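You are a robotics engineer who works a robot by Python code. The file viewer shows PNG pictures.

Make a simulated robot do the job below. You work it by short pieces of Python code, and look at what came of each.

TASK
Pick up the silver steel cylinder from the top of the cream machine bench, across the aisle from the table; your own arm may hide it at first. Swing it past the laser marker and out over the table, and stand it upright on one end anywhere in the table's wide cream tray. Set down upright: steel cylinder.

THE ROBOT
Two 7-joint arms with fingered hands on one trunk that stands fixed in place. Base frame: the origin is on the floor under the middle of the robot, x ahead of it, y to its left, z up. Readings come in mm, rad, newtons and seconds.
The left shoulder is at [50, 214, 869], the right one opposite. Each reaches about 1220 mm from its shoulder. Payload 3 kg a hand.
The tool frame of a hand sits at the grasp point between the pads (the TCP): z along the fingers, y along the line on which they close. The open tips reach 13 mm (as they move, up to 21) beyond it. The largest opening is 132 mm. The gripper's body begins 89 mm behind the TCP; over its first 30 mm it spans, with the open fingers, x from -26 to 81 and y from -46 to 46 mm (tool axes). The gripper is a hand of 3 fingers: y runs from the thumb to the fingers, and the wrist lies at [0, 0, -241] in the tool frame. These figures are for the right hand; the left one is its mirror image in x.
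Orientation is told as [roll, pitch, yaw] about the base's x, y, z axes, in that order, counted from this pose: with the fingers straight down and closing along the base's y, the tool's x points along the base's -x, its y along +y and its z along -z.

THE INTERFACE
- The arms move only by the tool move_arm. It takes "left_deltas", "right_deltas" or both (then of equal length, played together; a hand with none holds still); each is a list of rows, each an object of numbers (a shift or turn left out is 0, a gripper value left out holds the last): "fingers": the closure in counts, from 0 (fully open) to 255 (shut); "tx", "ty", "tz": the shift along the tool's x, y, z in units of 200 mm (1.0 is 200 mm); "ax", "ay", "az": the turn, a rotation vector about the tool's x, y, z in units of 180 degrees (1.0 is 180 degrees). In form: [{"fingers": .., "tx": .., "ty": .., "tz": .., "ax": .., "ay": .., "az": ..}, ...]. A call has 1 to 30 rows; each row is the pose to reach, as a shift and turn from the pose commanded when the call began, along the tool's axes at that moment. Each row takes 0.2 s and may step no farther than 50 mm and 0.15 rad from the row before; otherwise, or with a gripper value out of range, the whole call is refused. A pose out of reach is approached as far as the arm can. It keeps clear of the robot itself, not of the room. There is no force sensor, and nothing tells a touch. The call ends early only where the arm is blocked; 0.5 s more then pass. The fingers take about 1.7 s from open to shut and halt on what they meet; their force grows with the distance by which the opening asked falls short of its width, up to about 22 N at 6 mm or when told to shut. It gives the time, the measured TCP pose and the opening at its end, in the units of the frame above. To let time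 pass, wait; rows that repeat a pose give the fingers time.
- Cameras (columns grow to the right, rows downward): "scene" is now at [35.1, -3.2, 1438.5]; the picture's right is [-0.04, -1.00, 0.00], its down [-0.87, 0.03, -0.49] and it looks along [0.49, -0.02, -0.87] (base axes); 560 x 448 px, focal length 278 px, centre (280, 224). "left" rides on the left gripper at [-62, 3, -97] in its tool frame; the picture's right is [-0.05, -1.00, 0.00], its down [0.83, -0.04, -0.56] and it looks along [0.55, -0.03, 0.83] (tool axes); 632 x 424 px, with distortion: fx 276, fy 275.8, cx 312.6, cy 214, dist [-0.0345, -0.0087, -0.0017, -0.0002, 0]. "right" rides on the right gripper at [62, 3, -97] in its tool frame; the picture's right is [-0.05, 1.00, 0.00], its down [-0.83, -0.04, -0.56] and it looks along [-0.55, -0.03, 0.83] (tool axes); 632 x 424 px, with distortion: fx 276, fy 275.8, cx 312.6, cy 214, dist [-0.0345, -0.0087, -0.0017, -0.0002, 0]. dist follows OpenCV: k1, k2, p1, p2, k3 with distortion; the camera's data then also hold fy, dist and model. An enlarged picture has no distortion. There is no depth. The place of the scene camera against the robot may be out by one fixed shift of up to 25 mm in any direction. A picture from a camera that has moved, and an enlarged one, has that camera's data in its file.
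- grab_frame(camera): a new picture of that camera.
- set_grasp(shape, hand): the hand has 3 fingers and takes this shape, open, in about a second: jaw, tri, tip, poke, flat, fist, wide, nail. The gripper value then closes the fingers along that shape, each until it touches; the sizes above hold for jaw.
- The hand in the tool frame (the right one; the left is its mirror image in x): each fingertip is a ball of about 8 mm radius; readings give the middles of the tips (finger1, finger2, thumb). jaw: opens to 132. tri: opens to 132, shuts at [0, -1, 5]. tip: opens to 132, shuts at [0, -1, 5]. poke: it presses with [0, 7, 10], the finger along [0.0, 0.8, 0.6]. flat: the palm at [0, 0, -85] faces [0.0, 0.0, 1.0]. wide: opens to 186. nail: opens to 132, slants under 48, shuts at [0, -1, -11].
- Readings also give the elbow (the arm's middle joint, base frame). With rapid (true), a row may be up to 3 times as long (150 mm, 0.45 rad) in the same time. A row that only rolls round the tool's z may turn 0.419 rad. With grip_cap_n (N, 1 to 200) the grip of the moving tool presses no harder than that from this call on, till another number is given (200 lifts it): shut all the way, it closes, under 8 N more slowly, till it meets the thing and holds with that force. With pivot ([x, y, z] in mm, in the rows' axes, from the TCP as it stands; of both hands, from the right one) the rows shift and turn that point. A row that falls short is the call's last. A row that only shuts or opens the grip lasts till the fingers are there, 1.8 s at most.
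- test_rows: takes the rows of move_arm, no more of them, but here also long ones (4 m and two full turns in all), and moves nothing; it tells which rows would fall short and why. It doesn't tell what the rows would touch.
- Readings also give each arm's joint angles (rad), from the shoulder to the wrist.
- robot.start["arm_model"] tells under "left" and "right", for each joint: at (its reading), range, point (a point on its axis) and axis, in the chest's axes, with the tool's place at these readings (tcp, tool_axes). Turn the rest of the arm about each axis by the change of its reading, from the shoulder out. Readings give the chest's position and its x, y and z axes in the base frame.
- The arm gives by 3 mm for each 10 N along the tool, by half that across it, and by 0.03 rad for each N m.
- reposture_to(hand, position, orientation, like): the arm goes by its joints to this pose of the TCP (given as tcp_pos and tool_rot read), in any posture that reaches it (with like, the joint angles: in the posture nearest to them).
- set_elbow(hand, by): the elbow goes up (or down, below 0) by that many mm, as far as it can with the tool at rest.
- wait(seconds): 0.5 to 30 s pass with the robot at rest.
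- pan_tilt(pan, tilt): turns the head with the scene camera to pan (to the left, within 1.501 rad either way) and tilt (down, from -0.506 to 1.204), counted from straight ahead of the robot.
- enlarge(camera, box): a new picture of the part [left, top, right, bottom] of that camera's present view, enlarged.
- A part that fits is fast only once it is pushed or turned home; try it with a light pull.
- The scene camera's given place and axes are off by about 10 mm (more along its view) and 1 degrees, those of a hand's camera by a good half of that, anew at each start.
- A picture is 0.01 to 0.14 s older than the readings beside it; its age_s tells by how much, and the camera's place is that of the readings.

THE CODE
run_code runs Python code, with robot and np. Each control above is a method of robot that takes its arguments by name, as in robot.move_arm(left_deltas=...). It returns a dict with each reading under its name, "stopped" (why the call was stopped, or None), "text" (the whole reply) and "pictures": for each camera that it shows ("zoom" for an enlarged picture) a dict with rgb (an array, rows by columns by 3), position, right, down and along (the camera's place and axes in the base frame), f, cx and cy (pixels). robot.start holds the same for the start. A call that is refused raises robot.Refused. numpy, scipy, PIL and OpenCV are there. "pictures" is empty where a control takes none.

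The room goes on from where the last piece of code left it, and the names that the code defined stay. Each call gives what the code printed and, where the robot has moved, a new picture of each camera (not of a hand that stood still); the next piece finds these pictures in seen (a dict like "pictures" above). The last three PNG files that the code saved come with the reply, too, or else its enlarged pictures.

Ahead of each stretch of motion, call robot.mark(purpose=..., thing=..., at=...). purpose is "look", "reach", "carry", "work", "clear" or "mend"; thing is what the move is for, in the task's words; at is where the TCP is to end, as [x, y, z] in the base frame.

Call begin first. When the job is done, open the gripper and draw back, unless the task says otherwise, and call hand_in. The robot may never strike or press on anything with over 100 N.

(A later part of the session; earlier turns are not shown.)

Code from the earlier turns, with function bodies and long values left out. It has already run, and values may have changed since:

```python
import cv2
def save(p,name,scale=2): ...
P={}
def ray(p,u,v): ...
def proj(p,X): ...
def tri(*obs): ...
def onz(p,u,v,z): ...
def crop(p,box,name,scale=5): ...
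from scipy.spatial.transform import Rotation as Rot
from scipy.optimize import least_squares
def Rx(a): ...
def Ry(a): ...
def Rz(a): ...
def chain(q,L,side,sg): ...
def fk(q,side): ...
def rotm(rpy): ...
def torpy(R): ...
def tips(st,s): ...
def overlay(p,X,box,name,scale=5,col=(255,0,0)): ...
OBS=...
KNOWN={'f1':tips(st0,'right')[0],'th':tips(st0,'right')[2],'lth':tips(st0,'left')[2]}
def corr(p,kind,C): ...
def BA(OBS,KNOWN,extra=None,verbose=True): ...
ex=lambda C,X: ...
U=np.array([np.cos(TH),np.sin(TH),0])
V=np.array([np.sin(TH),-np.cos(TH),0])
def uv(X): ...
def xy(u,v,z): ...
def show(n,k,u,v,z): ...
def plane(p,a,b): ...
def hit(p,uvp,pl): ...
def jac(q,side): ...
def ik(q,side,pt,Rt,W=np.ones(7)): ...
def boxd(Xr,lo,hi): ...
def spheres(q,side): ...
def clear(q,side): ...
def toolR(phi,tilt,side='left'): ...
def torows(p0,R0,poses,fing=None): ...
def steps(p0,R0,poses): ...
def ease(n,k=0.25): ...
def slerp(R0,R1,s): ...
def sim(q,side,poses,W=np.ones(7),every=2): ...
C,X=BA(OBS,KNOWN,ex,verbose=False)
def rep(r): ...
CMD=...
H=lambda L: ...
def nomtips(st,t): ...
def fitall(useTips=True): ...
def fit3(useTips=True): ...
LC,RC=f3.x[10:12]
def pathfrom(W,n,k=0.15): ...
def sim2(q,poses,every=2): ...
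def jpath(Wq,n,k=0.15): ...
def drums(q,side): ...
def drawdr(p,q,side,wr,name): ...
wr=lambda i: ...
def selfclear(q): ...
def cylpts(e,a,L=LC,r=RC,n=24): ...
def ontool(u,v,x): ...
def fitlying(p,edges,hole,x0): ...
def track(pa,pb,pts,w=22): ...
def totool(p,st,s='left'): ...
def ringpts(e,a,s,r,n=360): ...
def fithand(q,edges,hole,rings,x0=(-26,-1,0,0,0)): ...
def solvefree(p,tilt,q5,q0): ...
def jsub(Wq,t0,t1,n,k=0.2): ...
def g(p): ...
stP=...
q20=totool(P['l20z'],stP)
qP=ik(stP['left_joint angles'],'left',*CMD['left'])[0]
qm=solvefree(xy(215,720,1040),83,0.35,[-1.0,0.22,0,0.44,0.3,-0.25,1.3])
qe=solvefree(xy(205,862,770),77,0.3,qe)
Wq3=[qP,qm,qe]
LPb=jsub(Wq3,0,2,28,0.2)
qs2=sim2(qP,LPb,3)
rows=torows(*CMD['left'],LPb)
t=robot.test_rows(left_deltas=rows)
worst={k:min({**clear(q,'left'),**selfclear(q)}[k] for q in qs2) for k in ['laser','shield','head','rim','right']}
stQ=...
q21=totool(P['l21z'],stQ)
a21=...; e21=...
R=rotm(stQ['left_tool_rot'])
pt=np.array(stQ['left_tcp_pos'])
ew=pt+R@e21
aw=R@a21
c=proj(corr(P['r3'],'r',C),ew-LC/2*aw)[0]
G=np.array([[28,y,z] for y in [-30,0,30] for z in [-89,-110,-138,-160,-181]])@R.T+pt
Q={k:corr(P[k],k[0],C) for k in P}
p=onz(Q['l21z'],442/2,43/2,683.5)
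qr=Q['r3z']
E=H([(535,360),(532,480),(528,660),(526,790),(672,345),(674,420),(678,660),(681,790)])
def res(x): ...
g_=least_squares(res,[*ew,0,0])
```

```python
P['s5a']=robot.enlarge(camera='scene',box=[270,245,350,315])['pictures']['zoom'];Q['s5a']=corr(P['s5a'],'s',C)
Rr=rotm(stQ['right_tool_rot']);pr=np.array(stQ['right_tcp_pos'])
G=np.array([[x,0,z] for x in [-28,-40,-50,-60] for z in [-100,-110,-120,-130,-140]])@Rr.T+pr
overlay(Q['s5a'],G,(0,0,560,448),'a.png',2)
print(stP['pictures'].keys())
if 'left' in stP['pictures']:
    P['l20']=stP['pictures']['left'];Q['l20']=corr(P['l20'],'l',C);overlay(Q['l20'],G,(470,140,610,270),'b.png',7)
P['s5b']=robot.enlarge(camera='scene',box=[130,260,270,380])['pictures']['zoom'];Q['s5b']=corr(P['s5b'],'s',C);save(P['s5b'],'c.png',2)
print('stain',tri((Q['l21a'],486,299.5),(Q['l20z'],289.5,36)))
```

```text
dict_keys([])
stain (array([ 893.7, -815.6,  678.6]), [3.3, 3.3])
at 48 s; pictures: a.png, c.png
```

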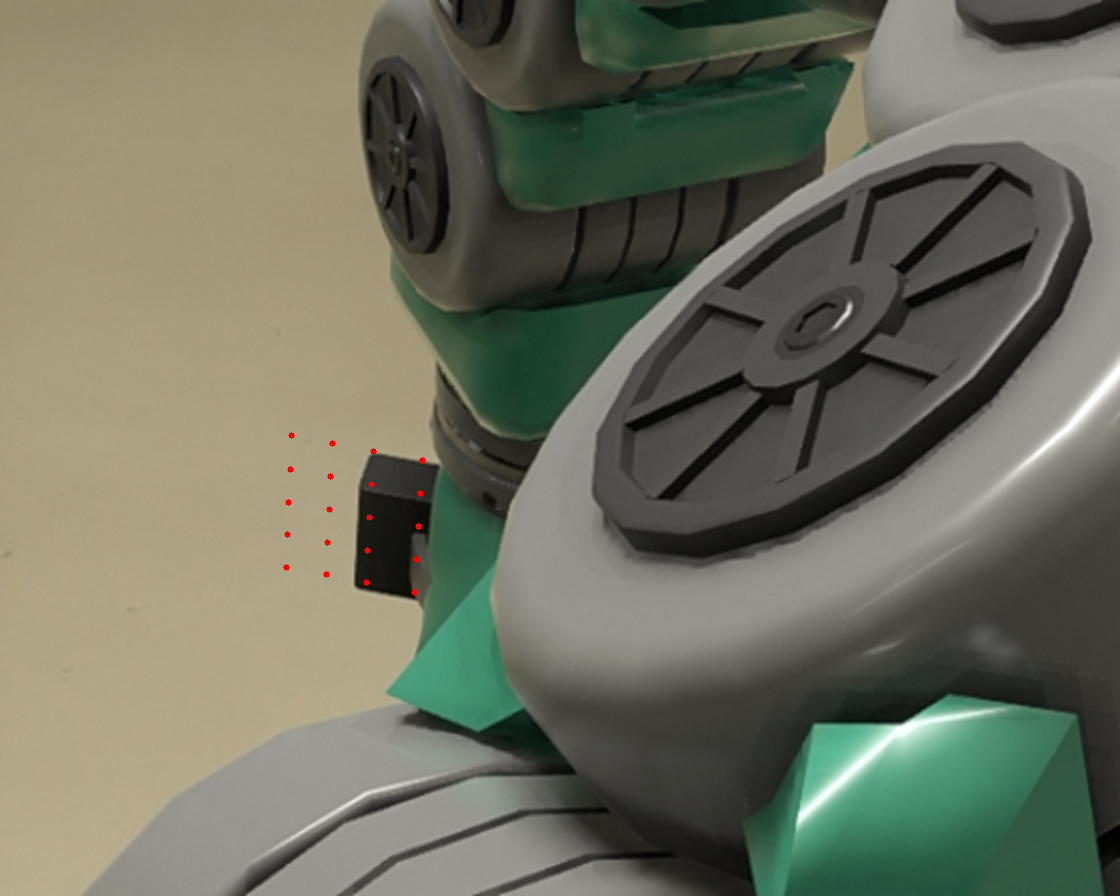

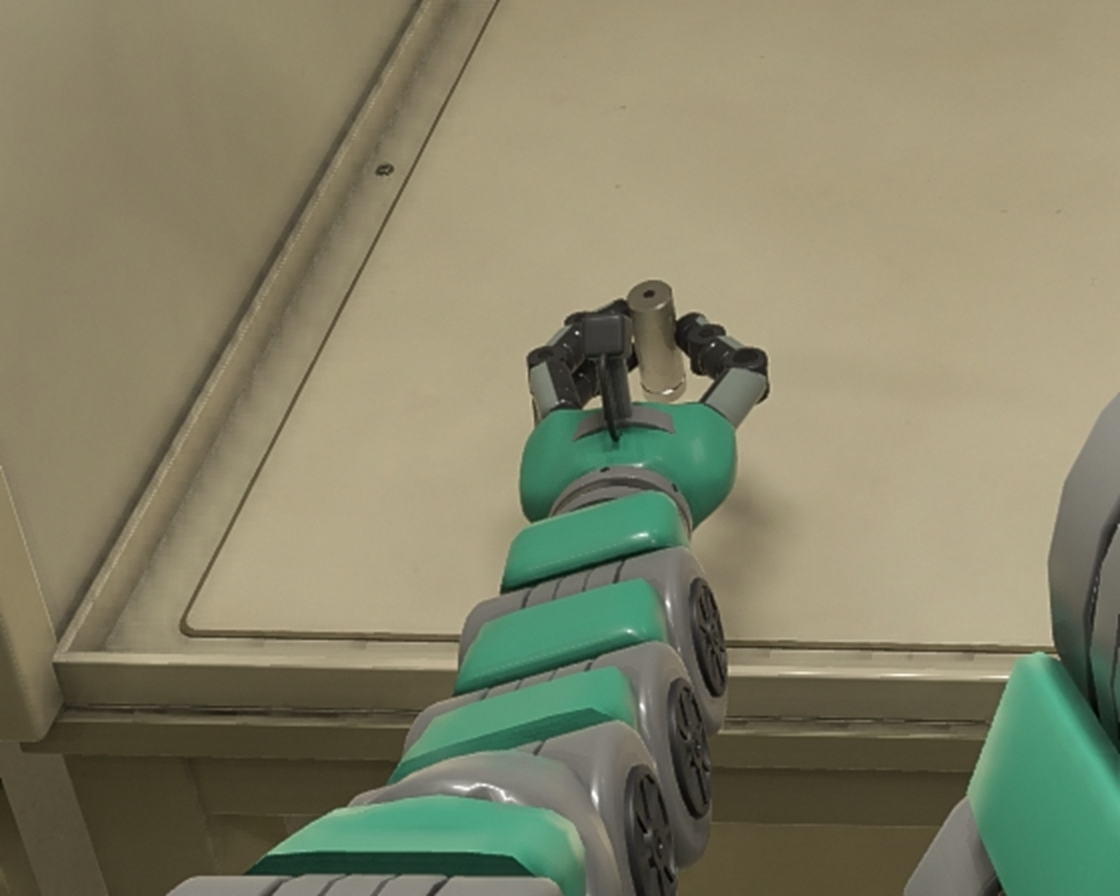

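```python
O2={k:dict(v) for k,v in OBS.items()}
h=lambda a,b:(a/2,b/2)
O2['mat'].update(s5b=h(184,631),r2a=h(636,670))
O2['rim']={'s5b':h(58,656),'r2a':h(762,776),'r1a':h(592,570)}
O2['smid']={'s5b':h(385,168),'l21a':h(278,637),'l20z':h(373,93),'r3z':h(17,717)}
O2['sfar']={'l21a':h(835,190),'s3a':h(156,225)}
O2['sfront']={'r2a':h(536,146),'l20z':h(796,655)}
O2['sta']={'s5b':h(622,107),'l21a':h(972,599),'l20z':h(579,72)}
O2['stb']={'s5b':h(618,186),'l21a':h(953,771),'l21z':h(442,43)}
O2['mat2']={'r2b':h(510,44),'s3a':h(789,594)}
O2['hole']={'s5b':h(650,293),'r3z':h(604,832),'l21z':h(713,179)}
Cl=C['l'].copy()
ex2=lambda C_,X_:ex(C_,X_)+list((C_['l'][:3]-Cl[:3])/0.003)+list((C_['l'][3:]-Cl[3:])/0.7)+list((X_['hole']-ew)/1.2)+[(X_['mat'][2]-X_['mat2'][2])/1,(X_['mat'][2]-X_['sta'][2])/1,(X_['stb'][2]-X_['sta'][2])/1,(X_['smid'][2]-X_['sfront'][2])/1,(X_['smid'][2]-X_['sfar'][2])/1.5]
C2,X2=BA(O2,KNOWN,ex2,verbose=False)
for n in ['mat','mat2','rim','smid','sfar','sfront','sta','stb','hole','boltb']:
    print(n,X2[n].round(1),uv(X2[n]),[(k,round(float(np.linalg.norm(proj(corr(P[k],k[0],C2),X2[n])[0]-p)),1)) for k,p in O2[n].items()])
print({k:v.round(3) for k,v in C2.items()})
zr=X2['rim'][2]
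qy=corr(P['r3y'],'r',C2);print('rim top edges',[(lambda p:(round(p@U),round(p@V,1)))(onz(qy,*h(*t),zr)) for t in [(490,0),(530,0),(570,320),(605,330)]])
qs_=corr(P['s5b'],'s',C2);print([(lambda p:(round(p@U),round(p@V,1)))(onz(qs_,*h(*t),zr)) for t in [(400,660),(400,671),(800,668),(800,678)]])
for y in [-6,-10,-14]:
    out=[]
    for t in [(370,328),(583,331)]:
        o,d=ray(qy,*h(*t));o=R.T@(o-pt);d=R.T@d;out.append((o+d*(y-o[1])/d[1]).round(1))
    print('block',out)
```

```text
mat [ 755.9 -414.   681.8] [408. 759. 682.] [('s0', 0.3), ('s2', 0.7), ('r1a', 0.4), ('s5b', 0.9), ('r2a', 0.4)]
mat2 [ 233.3 -751.   681.6] [-213.  757.  682.] [('r2b', 0.0), ('s3a', 0.2)]
rim [ 766.3 -363.7  707.4] [445. 722. 707.] [('s5b', 0.6), ('r2a', 0.7), ('r1a', 0.4)]
smid [ 954.5 -686.2  683.5] [ 427. 1095.  684.] [('s5b', 0.7), ('l21a', 1.1), ('l20z', 1.3), ('r3z', 0.3)]
sfar [ 1163.1 -1011.5   683.6] [ 425. 1482.  684.] [('l21a', 0.2), ('s3a', 0.3)]
sfront [ 489.3 -564.   682.6] [103. 739. 683.] [('r2a', 0.5), ('l20z', 0.9)]
sta [ 880.2 -812.3  682.2] [ 296. 1161.  682.] [('s5b', 0.8), ('l21a', 0.7), ('l20z', 1.2)]
stb [ 825.  -755.4  682.2] [ 280. 1083.  682.] [('s5b', 0.5), ('l21a', 0.3), ('l21z', 0.2)]
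hole [ 641.2 -614.6  795.2] [203. 865. 795.] [('s5b', 0.8), ('r3z', 1.2), ('l21z', 0.2)]
boltb [-65.6 381.4 656.2] [ 153. -356.  656.] [('s1', 0.1), ('l1', 0.1)]
{'s': array([ -0.02 ,   0.002,  -0.022,   1.516,   1.545, -11.67 ,   5.424,  10.51 ,  -3.59 ]), 'l': array([-0.008,  0.004, -0.008, -5.398,  0.671,  8.629]), 'r': array([ 0.004,  0.004, -0.006,  2.17 ,  0.811,  7.489])}
rim top edges [(179, np.float64(724.6)), (181, np.float64(718.6)), (282, np.float64(724.9)), (288, np.float64(719.3))]
[(292, np.float64(723.7)), (290, np.float64(717.9)), (112, np.float64(723.0)), (112, np.float64(717.8))]
block [array([  44.1,   -6. , -104.4]), array([  44.2,   -6. , -134.6])]
block [array([  42.4,  -10. , -105.7]), array([  42.5,  -10. , -135.6])]
block [array([  40.8,  -14. , -107. ]), array([  40.8,  -14. , -136.6])]
at 48 s; pictures: none, as the robot has not moved
```

```python
for k,b in {'l21b':[330,40,530,170],'l21c':[220,290,470,424],'l21d':[430,120,630,250]}.items():P[k]=robot.enlarge(camera='left',box=b)['pictures']['zoom']
E=H([(629,300),(635,350),(640,388),(673,295),(679,340),(686,388)])
def res(x):
    e=X2['hole']+x[1]*U;a=np.array([0,0,1.])-0.028*V+x[0]*U;a/=np.linalg.norm(a);r=[]
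    for u,v in E:
        o,d=ray(qs_,u,v);n=np.cross(d,a);r.append(abs((e-o)@n)/np.linalg.norm(n)-RC)
    return r
print('u lean from head',least_squares(res,[0,0]).x.round(3))
awe=np.array([0,0,1.])+0.016*U-0.030*V;awe/=np.linalg.norm(awe)
Rn=Rz(np.radians(-2))@Rot.from_rotvec(np.cross(awe,[0,0,1.])).as_matrix()@R
bt=e21-LC*a21;print('bottom in tool',bt.round(1),(Rn@bt).round(1))
pn=xy(200,877,682+6-(Rn@bt)[2]-1.0);print(pn,uv(pn),np.degrees(np.arccos(-Rn[2,2])))
p0,R0=CMD['left'];Sx=[0.15,0.42,0.7,0.9,1,1,1,1];Sz=[0.06,0.2,0.38,0.56,0.73,0.86,0.95,1]
LP=[(p0+(pn-p0)*np.array([sx,sx,sz]),slerp(R0,Rn,sx)) for sx,sz in zip(Sx,Sz)]
qs3=sim2(stQ['left_joint angles'],LP+[(pn-np.array([0,0,10]),Rn)],2)
rows=torows(p0,R0,LP);t=robot.test_rows(left_deltas=torows(p0,R0,LP+[(pn-np.array([0,0,10]),Rn)]));print(t['text'])
if t['text'].startswith('every row is in reach'):
    robot.mark(purpose="carry",thing="steel cylinder",at=pn.tolist())
    r=robot.move_arm(left_deltas=rows);CMD['left']=LP[-1];rep(r);stR=r
    P['l22z']=robot.enlarge(camera='left',box=[190,110,450,290])['pictures']['zoom'];save(P['l22z'],'a.png',2)
    P['r4z']=robot.enlarge(camera='right',box=[255,315,445,415])['pictures']['zoom'];save(P['r4z'],'b.png',2)
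```

```text
u lean from head [ 0.004 -0.179]
bottom in tool [35.6 -2.4  9.8] [ -1.   -1.6 -37. ]
[ 645.3825473  -626.58628109  723.96745536] [200. 877. 724.] 75.56461205330257
0 [204. 864. 767.] [-1.03  0.52  0.02  0.18  0.27 -0.16  1.36] 0.0 [('rim', 52), ('table', 66), ('right', 91), ('mast', 95)]
2 [201. 872. 753.] [-1.03  0.54  0.03  0.15  0.26 -0.14  1.35] 0.0 [('rim', 39), ('table', 52), ('right', 93), ('mast', 94)]
4 [200. 877. 736.] [-1.03  0.56  0.03  0.12  0.26 -0.13  1.34] 0.0 [('rim', 25), ('table', 37), ('mast', 94), ('right', 95)]
6 [200. 877. 726.] [-1.03  0.57  0.03  0.12  0.27 -0.12  1.34] 0.0 [('rim', 15), ('table', 27), ('mast', 93), ('right', 95)]
8 [200. 877. 714.] [-1.03  0.59  0.03  0.1   0.27 -0.12  1.34] 0.0 [('rim', 3), ('table', 14), ('mast', 93), ('right', 95)]
every row is in reach
left fingertips at the last pose, as now bent (base frame): [[661.0, -624.0, 725.0], [657.0, -620.0, 701.0], [633.0, -641.0, 713.0]]
stopped None
left [644.9, -627.9, 725.2] [199. 878. 725.] [0.07, -1.32, -0.944] q [-1.03, 0.576, 0.026, 0.113, 0.279, -0.124, 1.326] w 18.2 [[-12.2, 15.0, 5.6], [11.9, 13.1, 4.6], [0.0, -18.3, 3.0]]
   err [-0.5 -1.3  1.2] [-0.001 -0.002  0.001] [('rim', 14), ('table', 26), ('machine', 142)]
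right [299.8, -699.1, 834.1] [-129.  750.  834.] [-0.001, 0.002, 0.313] q [0.656, 0.155, 0.51, 0.393, -1.023, 0.368, -2.539] w 131.8 [[12.3, 73.6, 5.5], [-12.8, 74.4, 4.2], [-0.4, -74.7, 4.1]]
   err [ 2.5  1.  -0.3] [-0.002  0.002 -0.001] [('rim', 141), ('table', 169), ('laser', 345)]
at 50 s; pictures: scene, left, a.png, b.png
```

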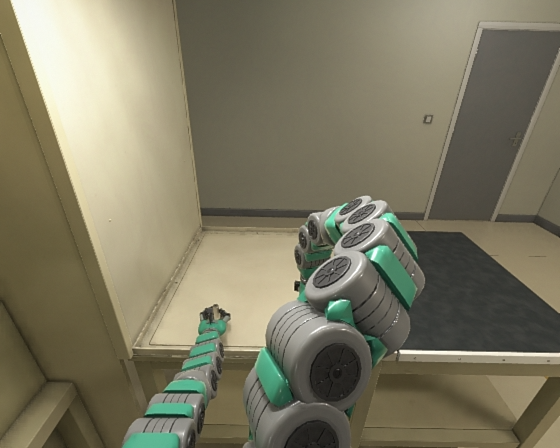

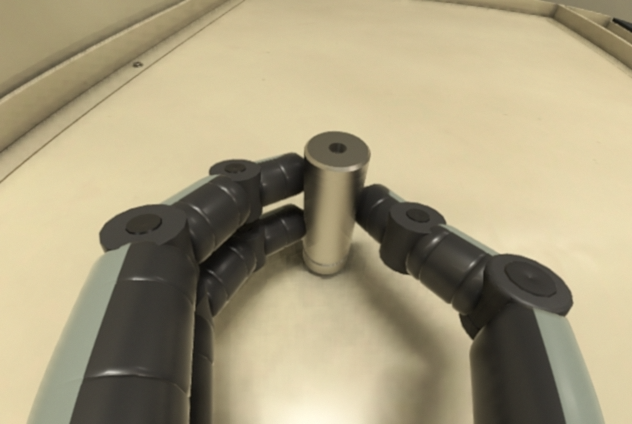

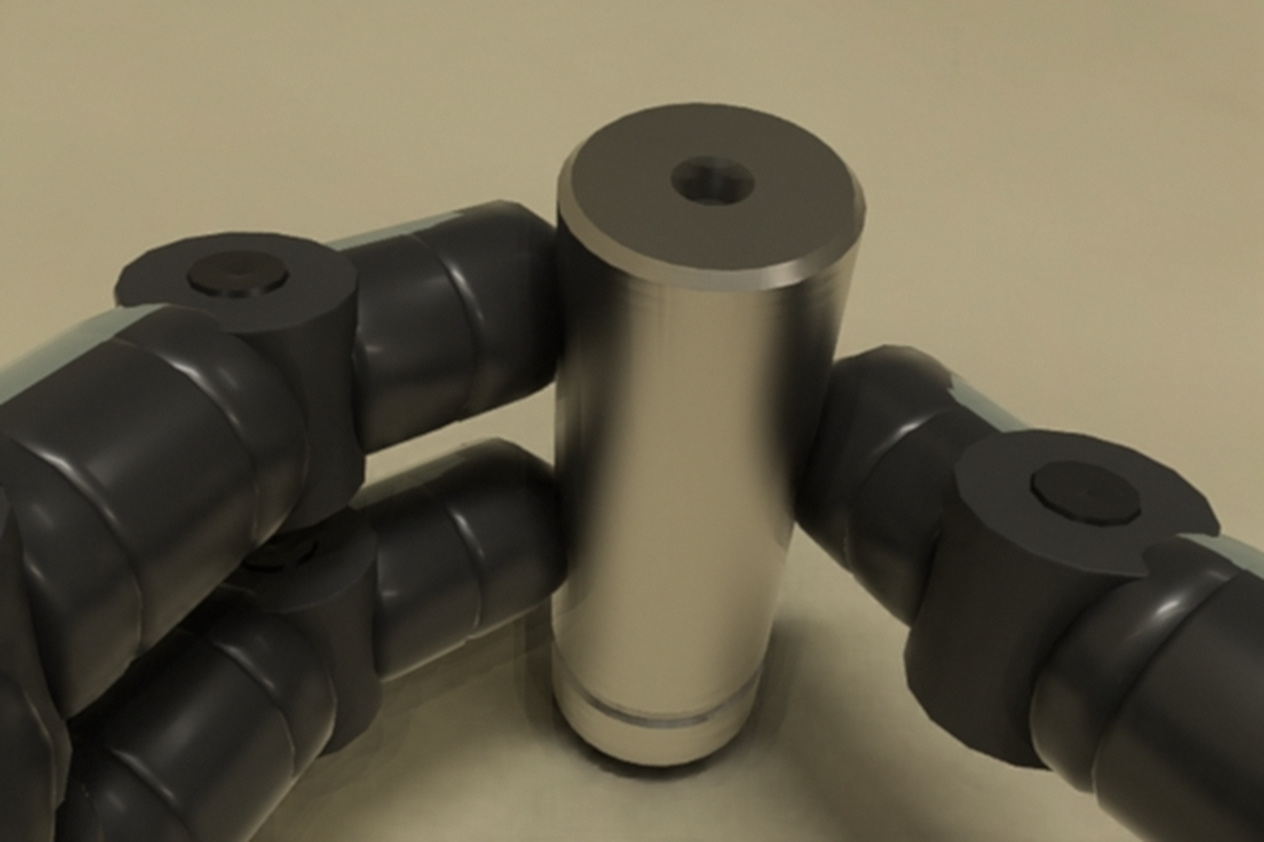

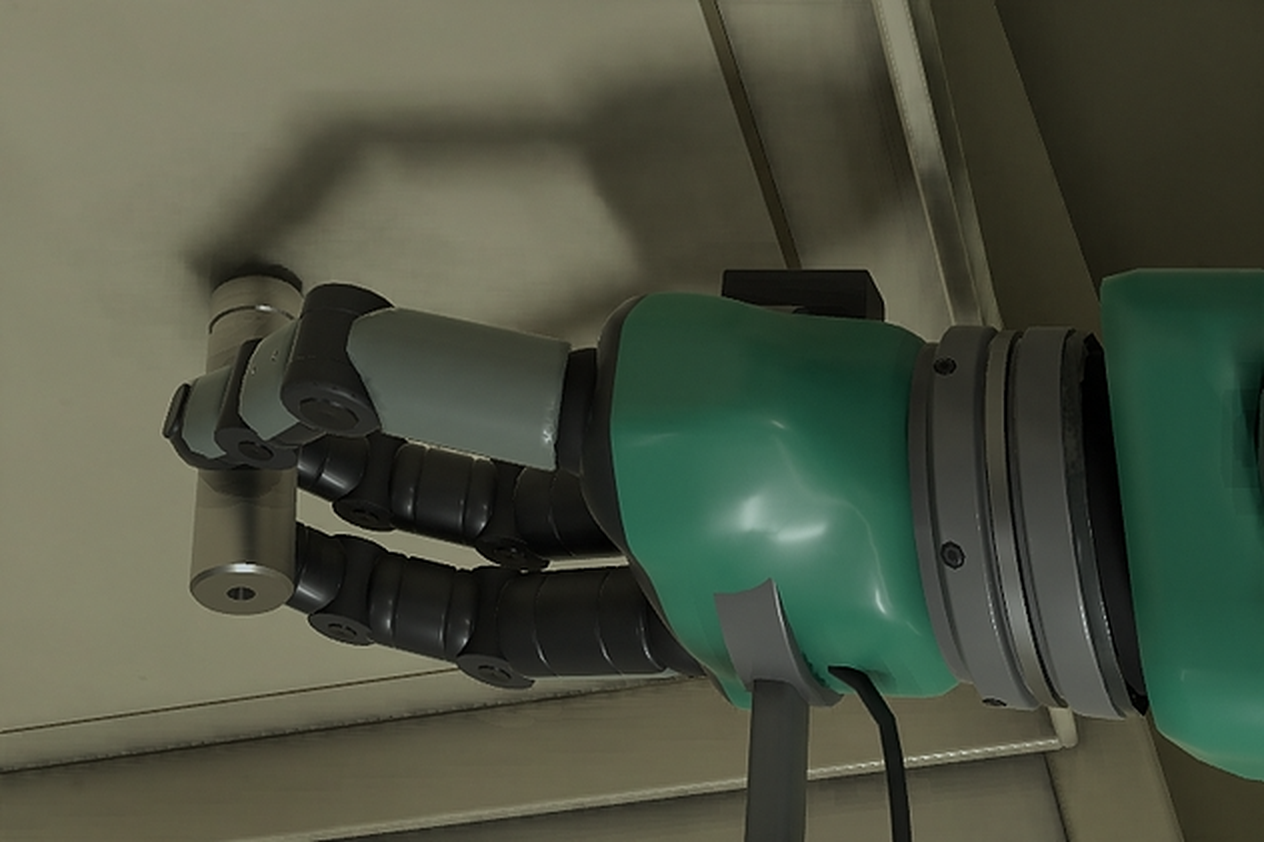

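```python
for k,b in {'l22a':[110,0,330,140],'l22b':[330,10,560,160],'l22c':[280,235,380,302]}.items():P[k]=robot.enlarge(camera='left',box=b)['pictures']['zoom']
P['r4y']=robot.enlarge(camera='right',box=[270,335,330,375])['pictures']['zoom']
save(P['l22c'],'a.png',2);save(P['r4y'],'b.png',2)
R2=rotm(stR['left_tool_rot']);pt2=np.array(stR['left_tcp_pos']);print('bottom',pt2+R2@bt,'axis',(R2@a21).round(3))
def ortho(p,z,u0,u1,v0,v1,step=1.0):
    q=corr(p,'l',C2);uu,vv=np.meshgrid(np.arange(u0,u1,step),np.arange(v0,v1,step));Xw=uu[...,None]*U+vv[...,None]*V+np.array([0,0,z])
    m=proj(q,Xw.reshape(-1,3)).reshape(*uu.shape,2).astype(np.float32)-0.5
    gI=cv2.GaussianBlur(p['rgb'].astype(np.float32).mean(2),(0,0),1.0);im=cv2.remap(gI,m[...,0],m[...,1],cv2.INTER_LINEAR,borderValue=np.nan)
    return cv2.GaussianBlur(im,(0,0),1)-cv2.GaussianBlur(im,(0,0),5)
for A,B,box in [('l21b','l22b',(40,200,960,1130)),('l21a','l22a',(240,440,1020,1200))]:
    sc=[]
    for z in np.arange(674,692,1.0):
        a=ortho(P[A],z,*box);b=ortho(P[B],z,*box);m=np.isfinite(a)&np.isfinite(b);sc.append((z,round(float(np.corrcoef(a[m],b[m])[0,1]),2)))
    print([(int(z),c) for z,c in sc],m.sum())
```

```text
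bottom [ 644.00940969 -629.55409414  688.23272327] axis [-0.001  0.003  1.   ]
[(674, -0.03), (675, -0.02), (676, -0.02), (677, -0.01), (678, -0.0), (679, -0.0), (680, -0.0), (681, 0.0), (682, 0.01), (683, 0.01), (684, 0.01), (685, 0.01), (686, 0.02), (687, 0.02), (688, 0.02), (689, 0.02), (690, 0.02), (691, 0.02)] 15453
[(674, -0.04), (675, 0.11), (676, 0.27), (677, 0.46), (678, 0.64), (679, 0.79), (680, 0.89), (681, 0.91), (682, 0.88), (683, 0.77), (684, 0.52), (685, 0.34), (686, 0.19), (687, 0.06), (688, -0.04), (689, -0.12), (690, -0.18), (691, -0.21)] 28302
at 50 s; pictures: a.png, b.png
```

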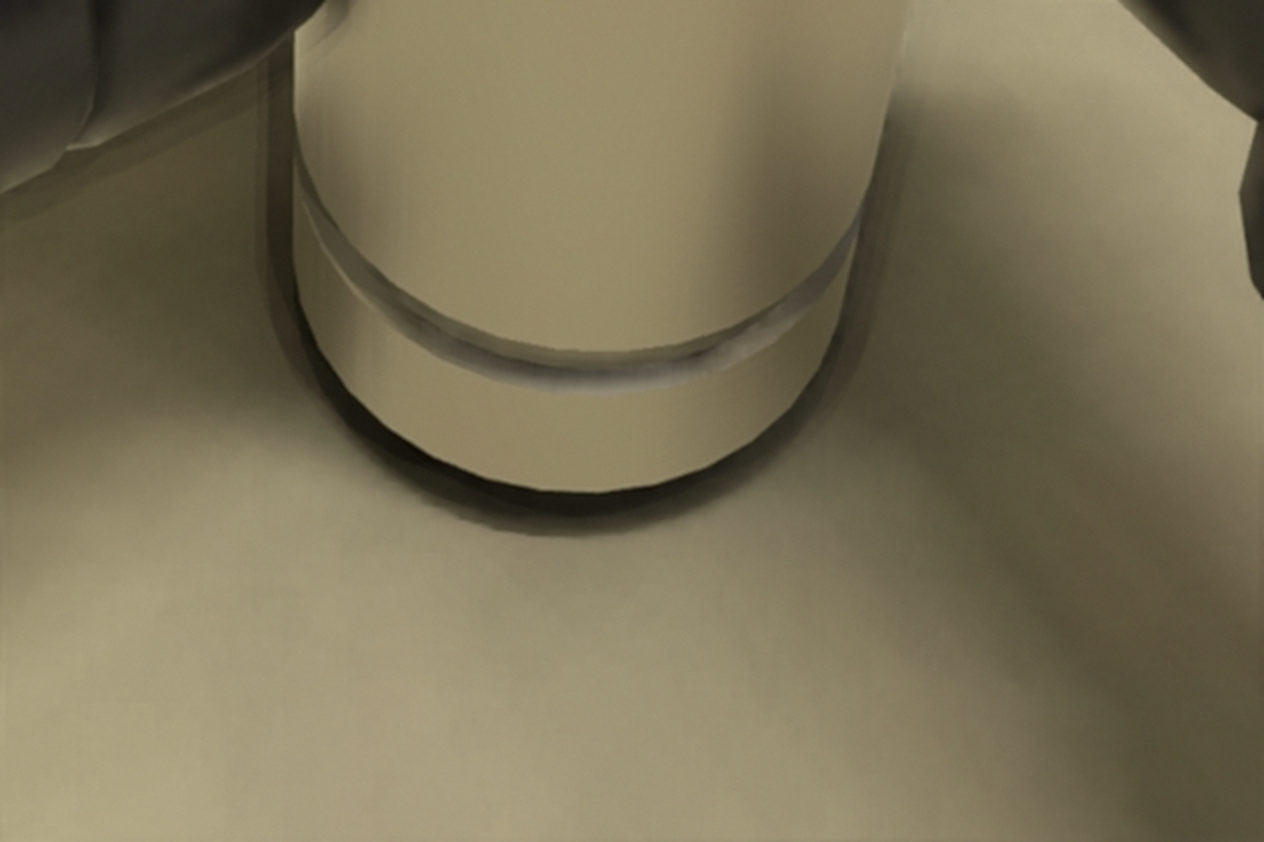

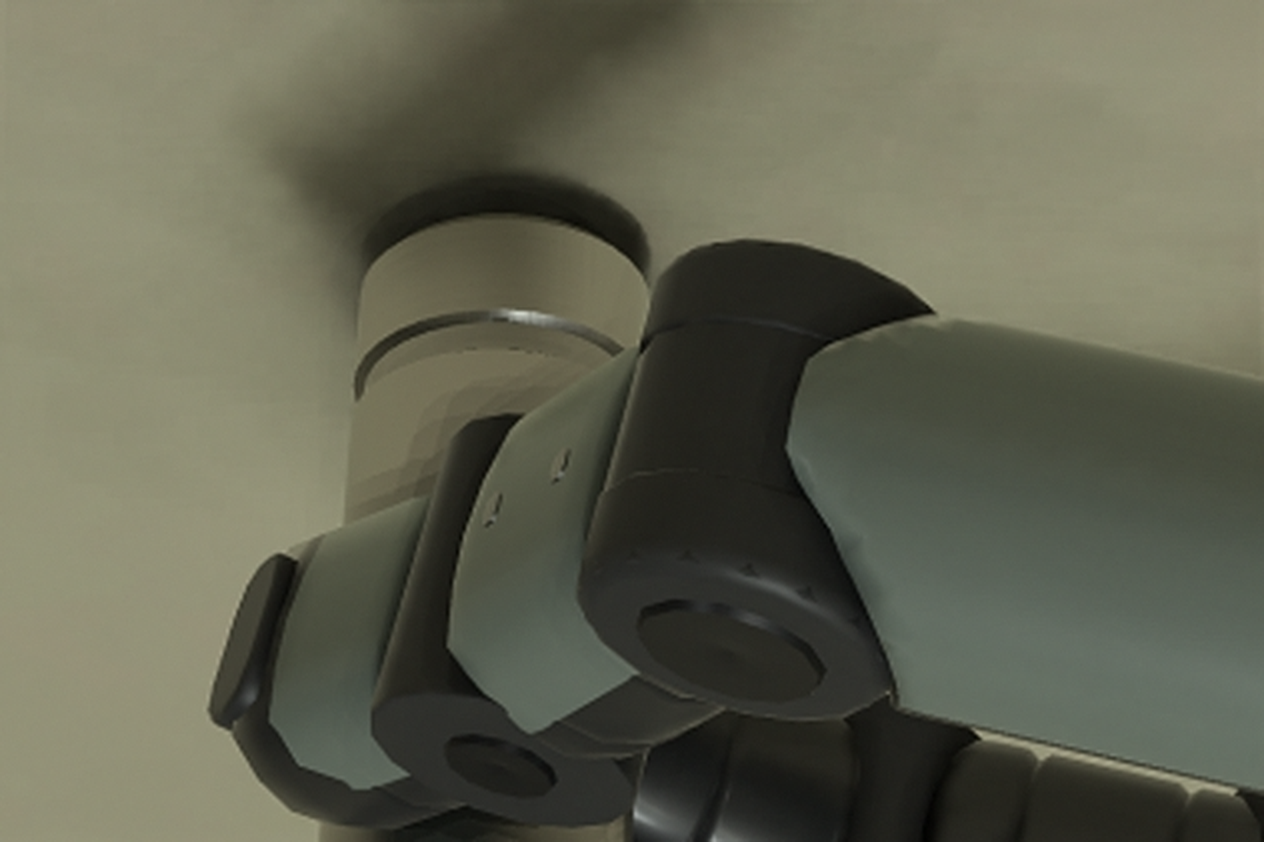

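```python
p0,R0=CMD['left'];LP=[(p0-np.array([0,0,z]),R0) for z in [1.8,3.5]]
robot.mark(purpose="carry",thing="steel cylinder",at=LP[-1][0].tolist())
r=robot.move_arm(left_deltas=torows(p0,R0,LP));CMD['left']=LP[-1];rep(r);stS=r
P['l23c']=robot.enlarge(camera='left',box=[280,235,380,302])['pictures']['zoom'];save(P['l23c'],'a.png',2)
P['r5y']=robot.enlarge(camera='right',box=[270,335,330,375])['pictures']['zoom'];save(P['r5y'],'b.png',2)
P['l23z']=robot.enlarge(camera='left',box=[190,110,450,290])['pictures']['zoom'];print(track(P['l22z'],P['l23z'],[(356,90),(310,133),(400,137),(300,355)],10))
```

```text
stopped None
left [646.0, -627.4, 722.0] [200. 878. 722.] [0.071, -1.323, -0.944] q [-1.03, 0.579, 0.026, 0.11, 0.279, -0.124, 1.326] w 18.2 [[-12.2, 15.0, 5.6], [11.9, 13.1, 4.6], [0.0, -18.3, 3.0]]
   err [ 0.6 -0.8  1.5] [-0.003 -0.004  0.002] [('rim', 12), ('table', 24), ('machine', 142)]
right [299.8, -699.1, 834.1] [-129.  750.  834.] [-0.001, 0.002, 0.313] q [0.656, 0.155, 0.51, 0.393, -1.023, 0.368, -2.539] w 131.8 [[12.3, 73.6, 5.5], [-12.8, 74.4, 4.2], [-0.4, -74.7, 4.1]]
   err [ 2.5  1.  -0.3] [-0.002  0.002 -0.001] [('rim', 141), ('table', 169), ('laser', 345)]
[[0.6700000166893005, -0.9100000262260437], [-1.0399999618530273, -2.8499999046325684], [1.8300000429153442, -1.600000023841858], [-2.200000047683716, -0.8199999928474426]]
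at 51 s; pictures: scene, left, a.png, b.png
```

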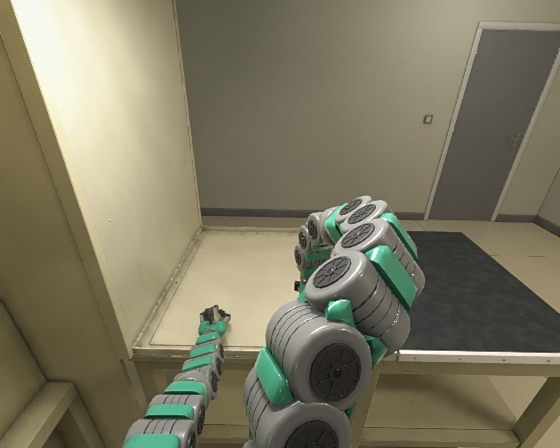

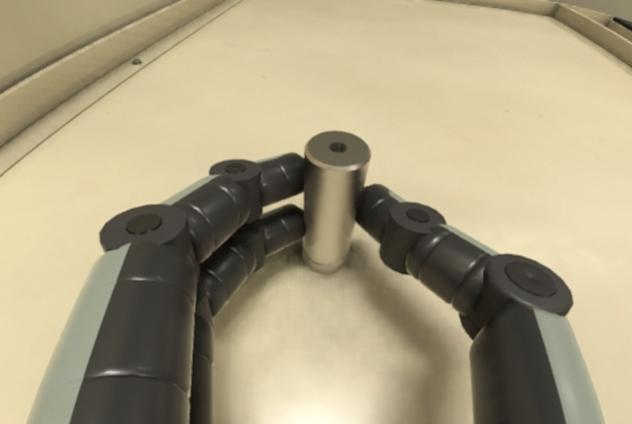

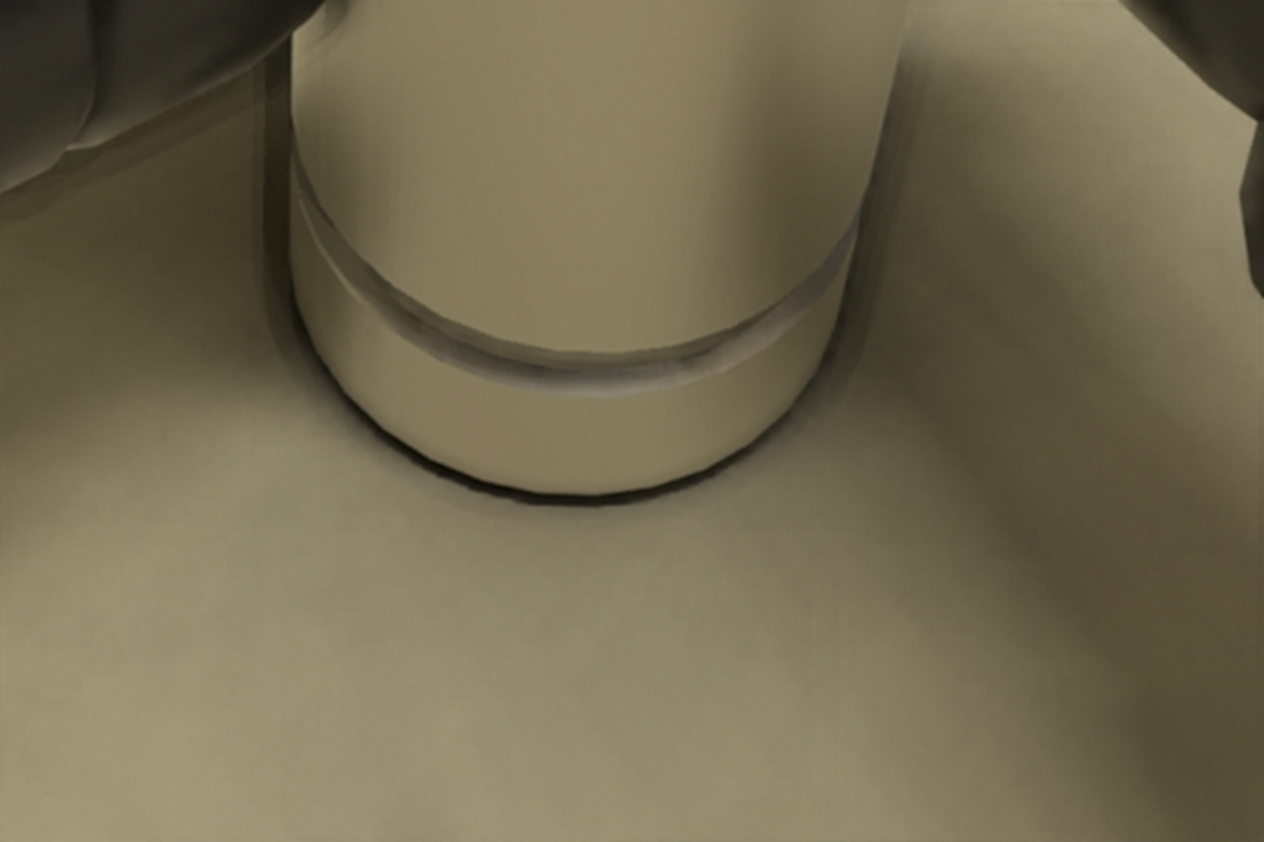

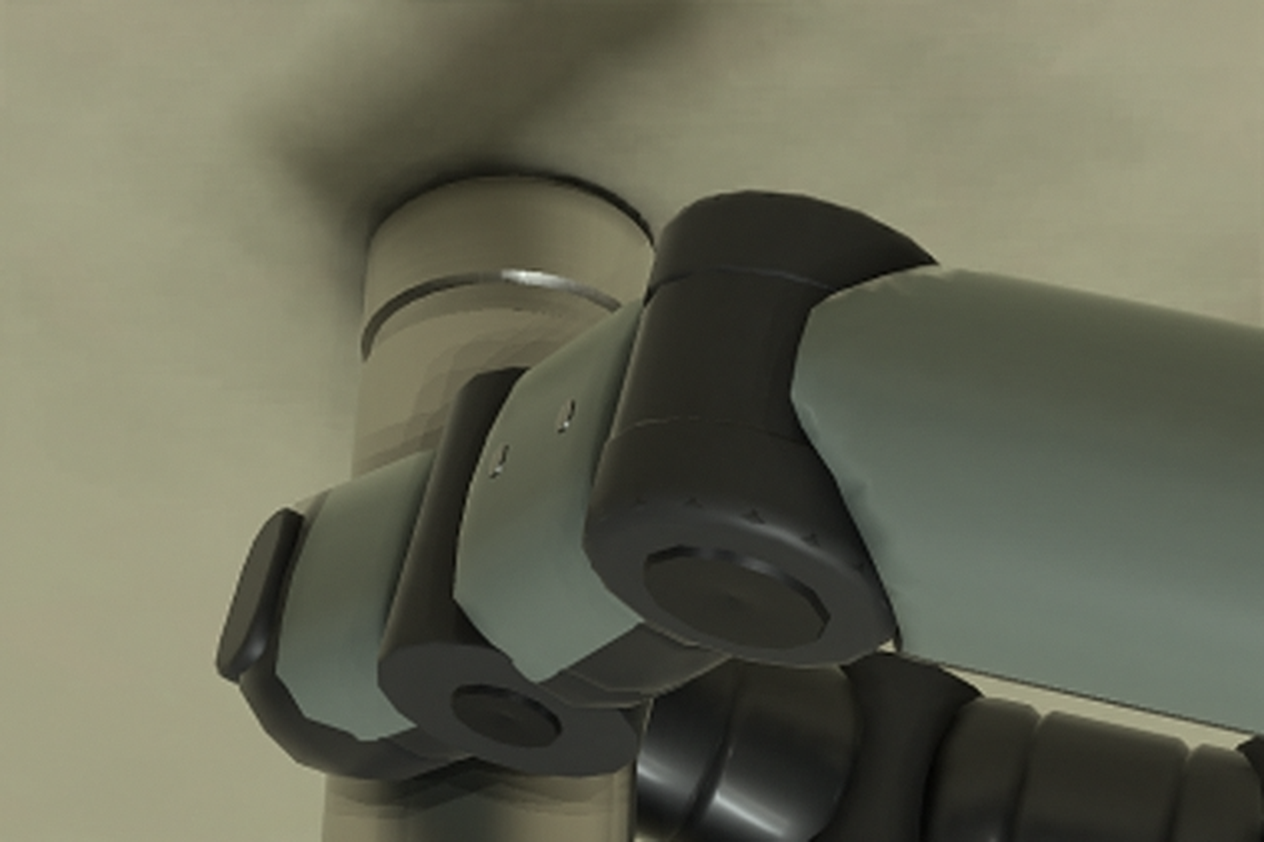

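```python
p0,R0=CMD['left'];back=-np.array([R0[0,2],R0[1,2],0]);back/=np.linalg.norm(back)
W=[(0,0),(0,8),(2,23),(11,47),(32,76),(62,102),(92,121),(112,132),(120,136)]
LP=[(p0+b*back+np.array([0,0,z]),R0) for b,z in W]
rows=torows(p0,R0,LP,[140,125,105,85,60,35,15,0,0]);rows[0]={'fingers':140}
sim2(stS['left_joint angles'],LP,4)
t=robot.test_rows(left_deltas=rows);print(t['text'])
if t['text'].startswith('every row is in reach'):
    robot.mark(purpose="clear",thing="steel cylinder",at=LP[-1][0].tolist())
    r=robot.move_arm(left_deltas=rows);CMD['left']=LP[-1];rep(r);stT=r
    P['r6z']=robot.enlarge(camera='right',box=[255,330,345,410])['pictures']['zoom'];save(P['r6z'],'a.png',2)
    P['s6']=robot.enlarge(camera='scene',box=[130,215,400,380])['pictures']['zoom'];save(P['s6'],'b.png',2)
```

```text
0 [200. 877. 720.] [-1.02  0.58  0.02  0.11  0.28 -0.12  1.33] 0.0 [('rim', 9), ('table', 21), ('mast', 94), ('right', 97)]
4 [196. 845. 796.] [-0.98  0.47 -0.01  0.23  0.24 -0.18  1.38] 0.0 [('rim', 80), ('right', 93), ('table', 97), ('mast', 100)]
8 [185. 758. 856.] [-0.97  0.36 -0.04  0.38  0.22 -0.26  1.48] 0.0 [('right', 73), ('mast', 102), ('rim', 129), ('machine', 142)]
every row is in reach
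left fingertips at the last pose, as now bent (base frame): [[585.0, -532.0, 867.0], [580.0, -528.0, 844.0], [556.0, -549.0, 856.0]]
stopped None
left [569.4, -533.9, 856.9] [187. 758. 857.] [0.069, -1.324, -0.942] q [-0.96, 0.361, -0.056, 0.38, 0.239, -0.264, 1.482] w 131.1 [[-10.8, 74.6, 5.2], [11.9, 74.2, 5.6], [-0.6, -73.1, 4.7]]
   err [1.1 0.7 0.4] [-0.004 -0.004  0.003] [('rim', 133), ('machine', 142), ('shield', 150)]
right [299.8, -699.1, 834.0] [-129.  750.  834.] [-0.001, 0.002, 0.313] q [0.656, 0.155, 0.51, 0.393, -1.023, 0.368, -2.539] w 131.8 [[12.3, 73.6, 5.5], [-12.8, 74.4, 4.2], [-0.4, -74.7, 4.1]]
   err [ 2.5  1.  -0.4] [-0.002  0.002 -0.001] [('rim', 141), ('table', 169), ('laser', 345)]
at 54 s; pictures: scene, left, a.png, b.png
```

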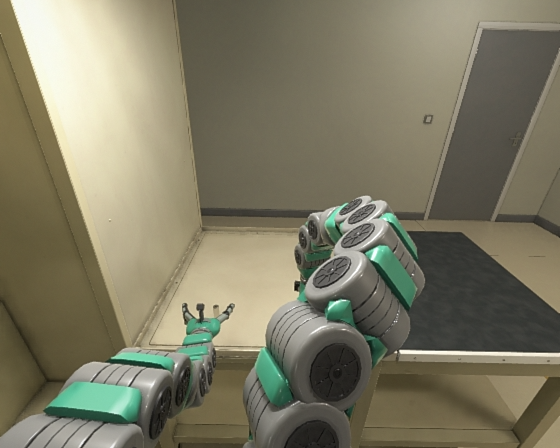

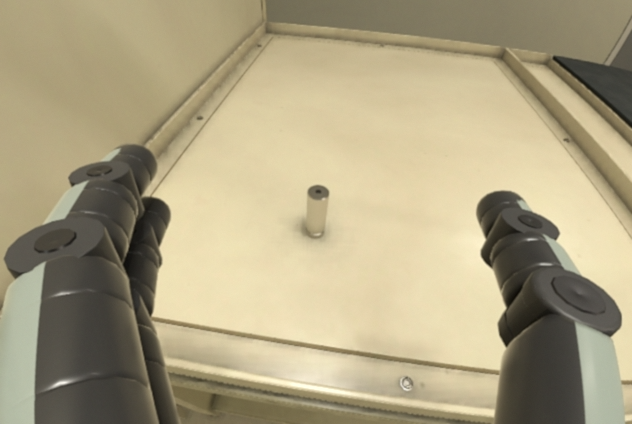

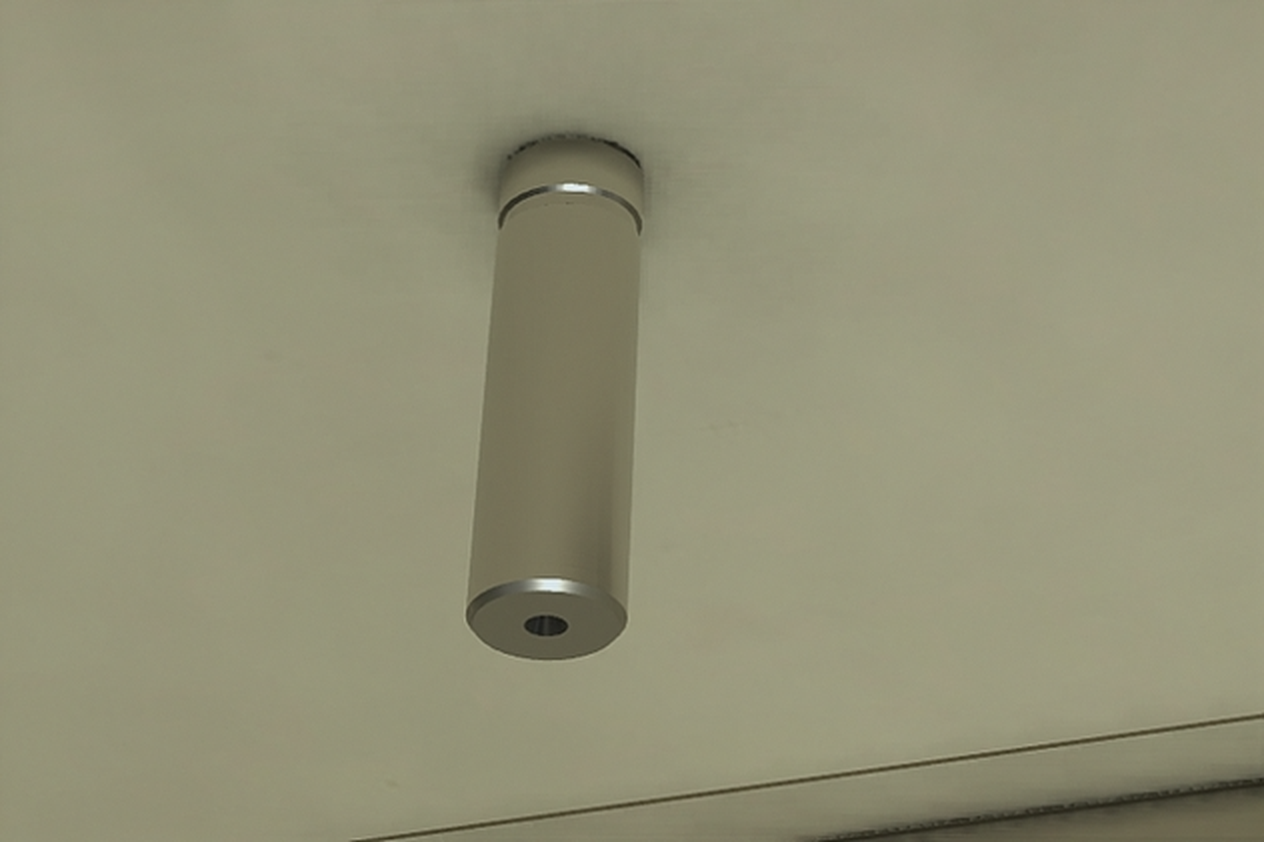

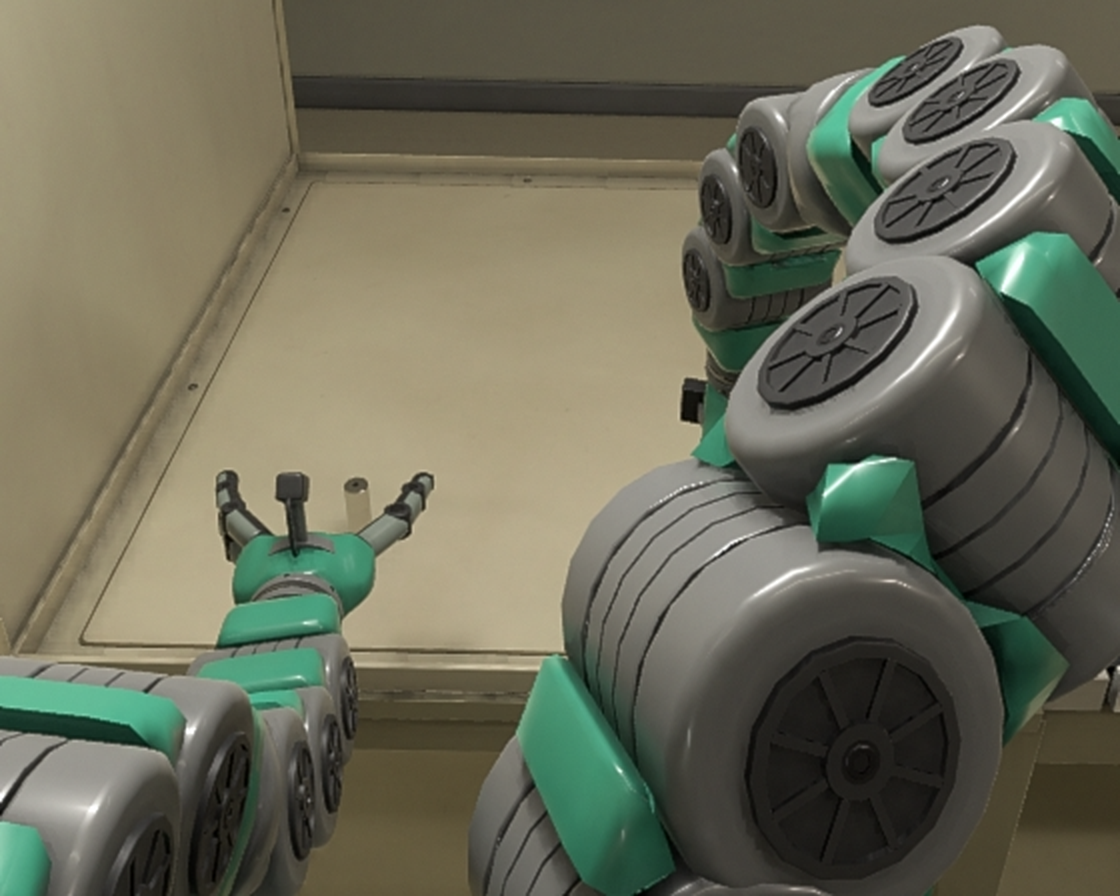

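Request:
hand_in()

```text
Handed in.
```

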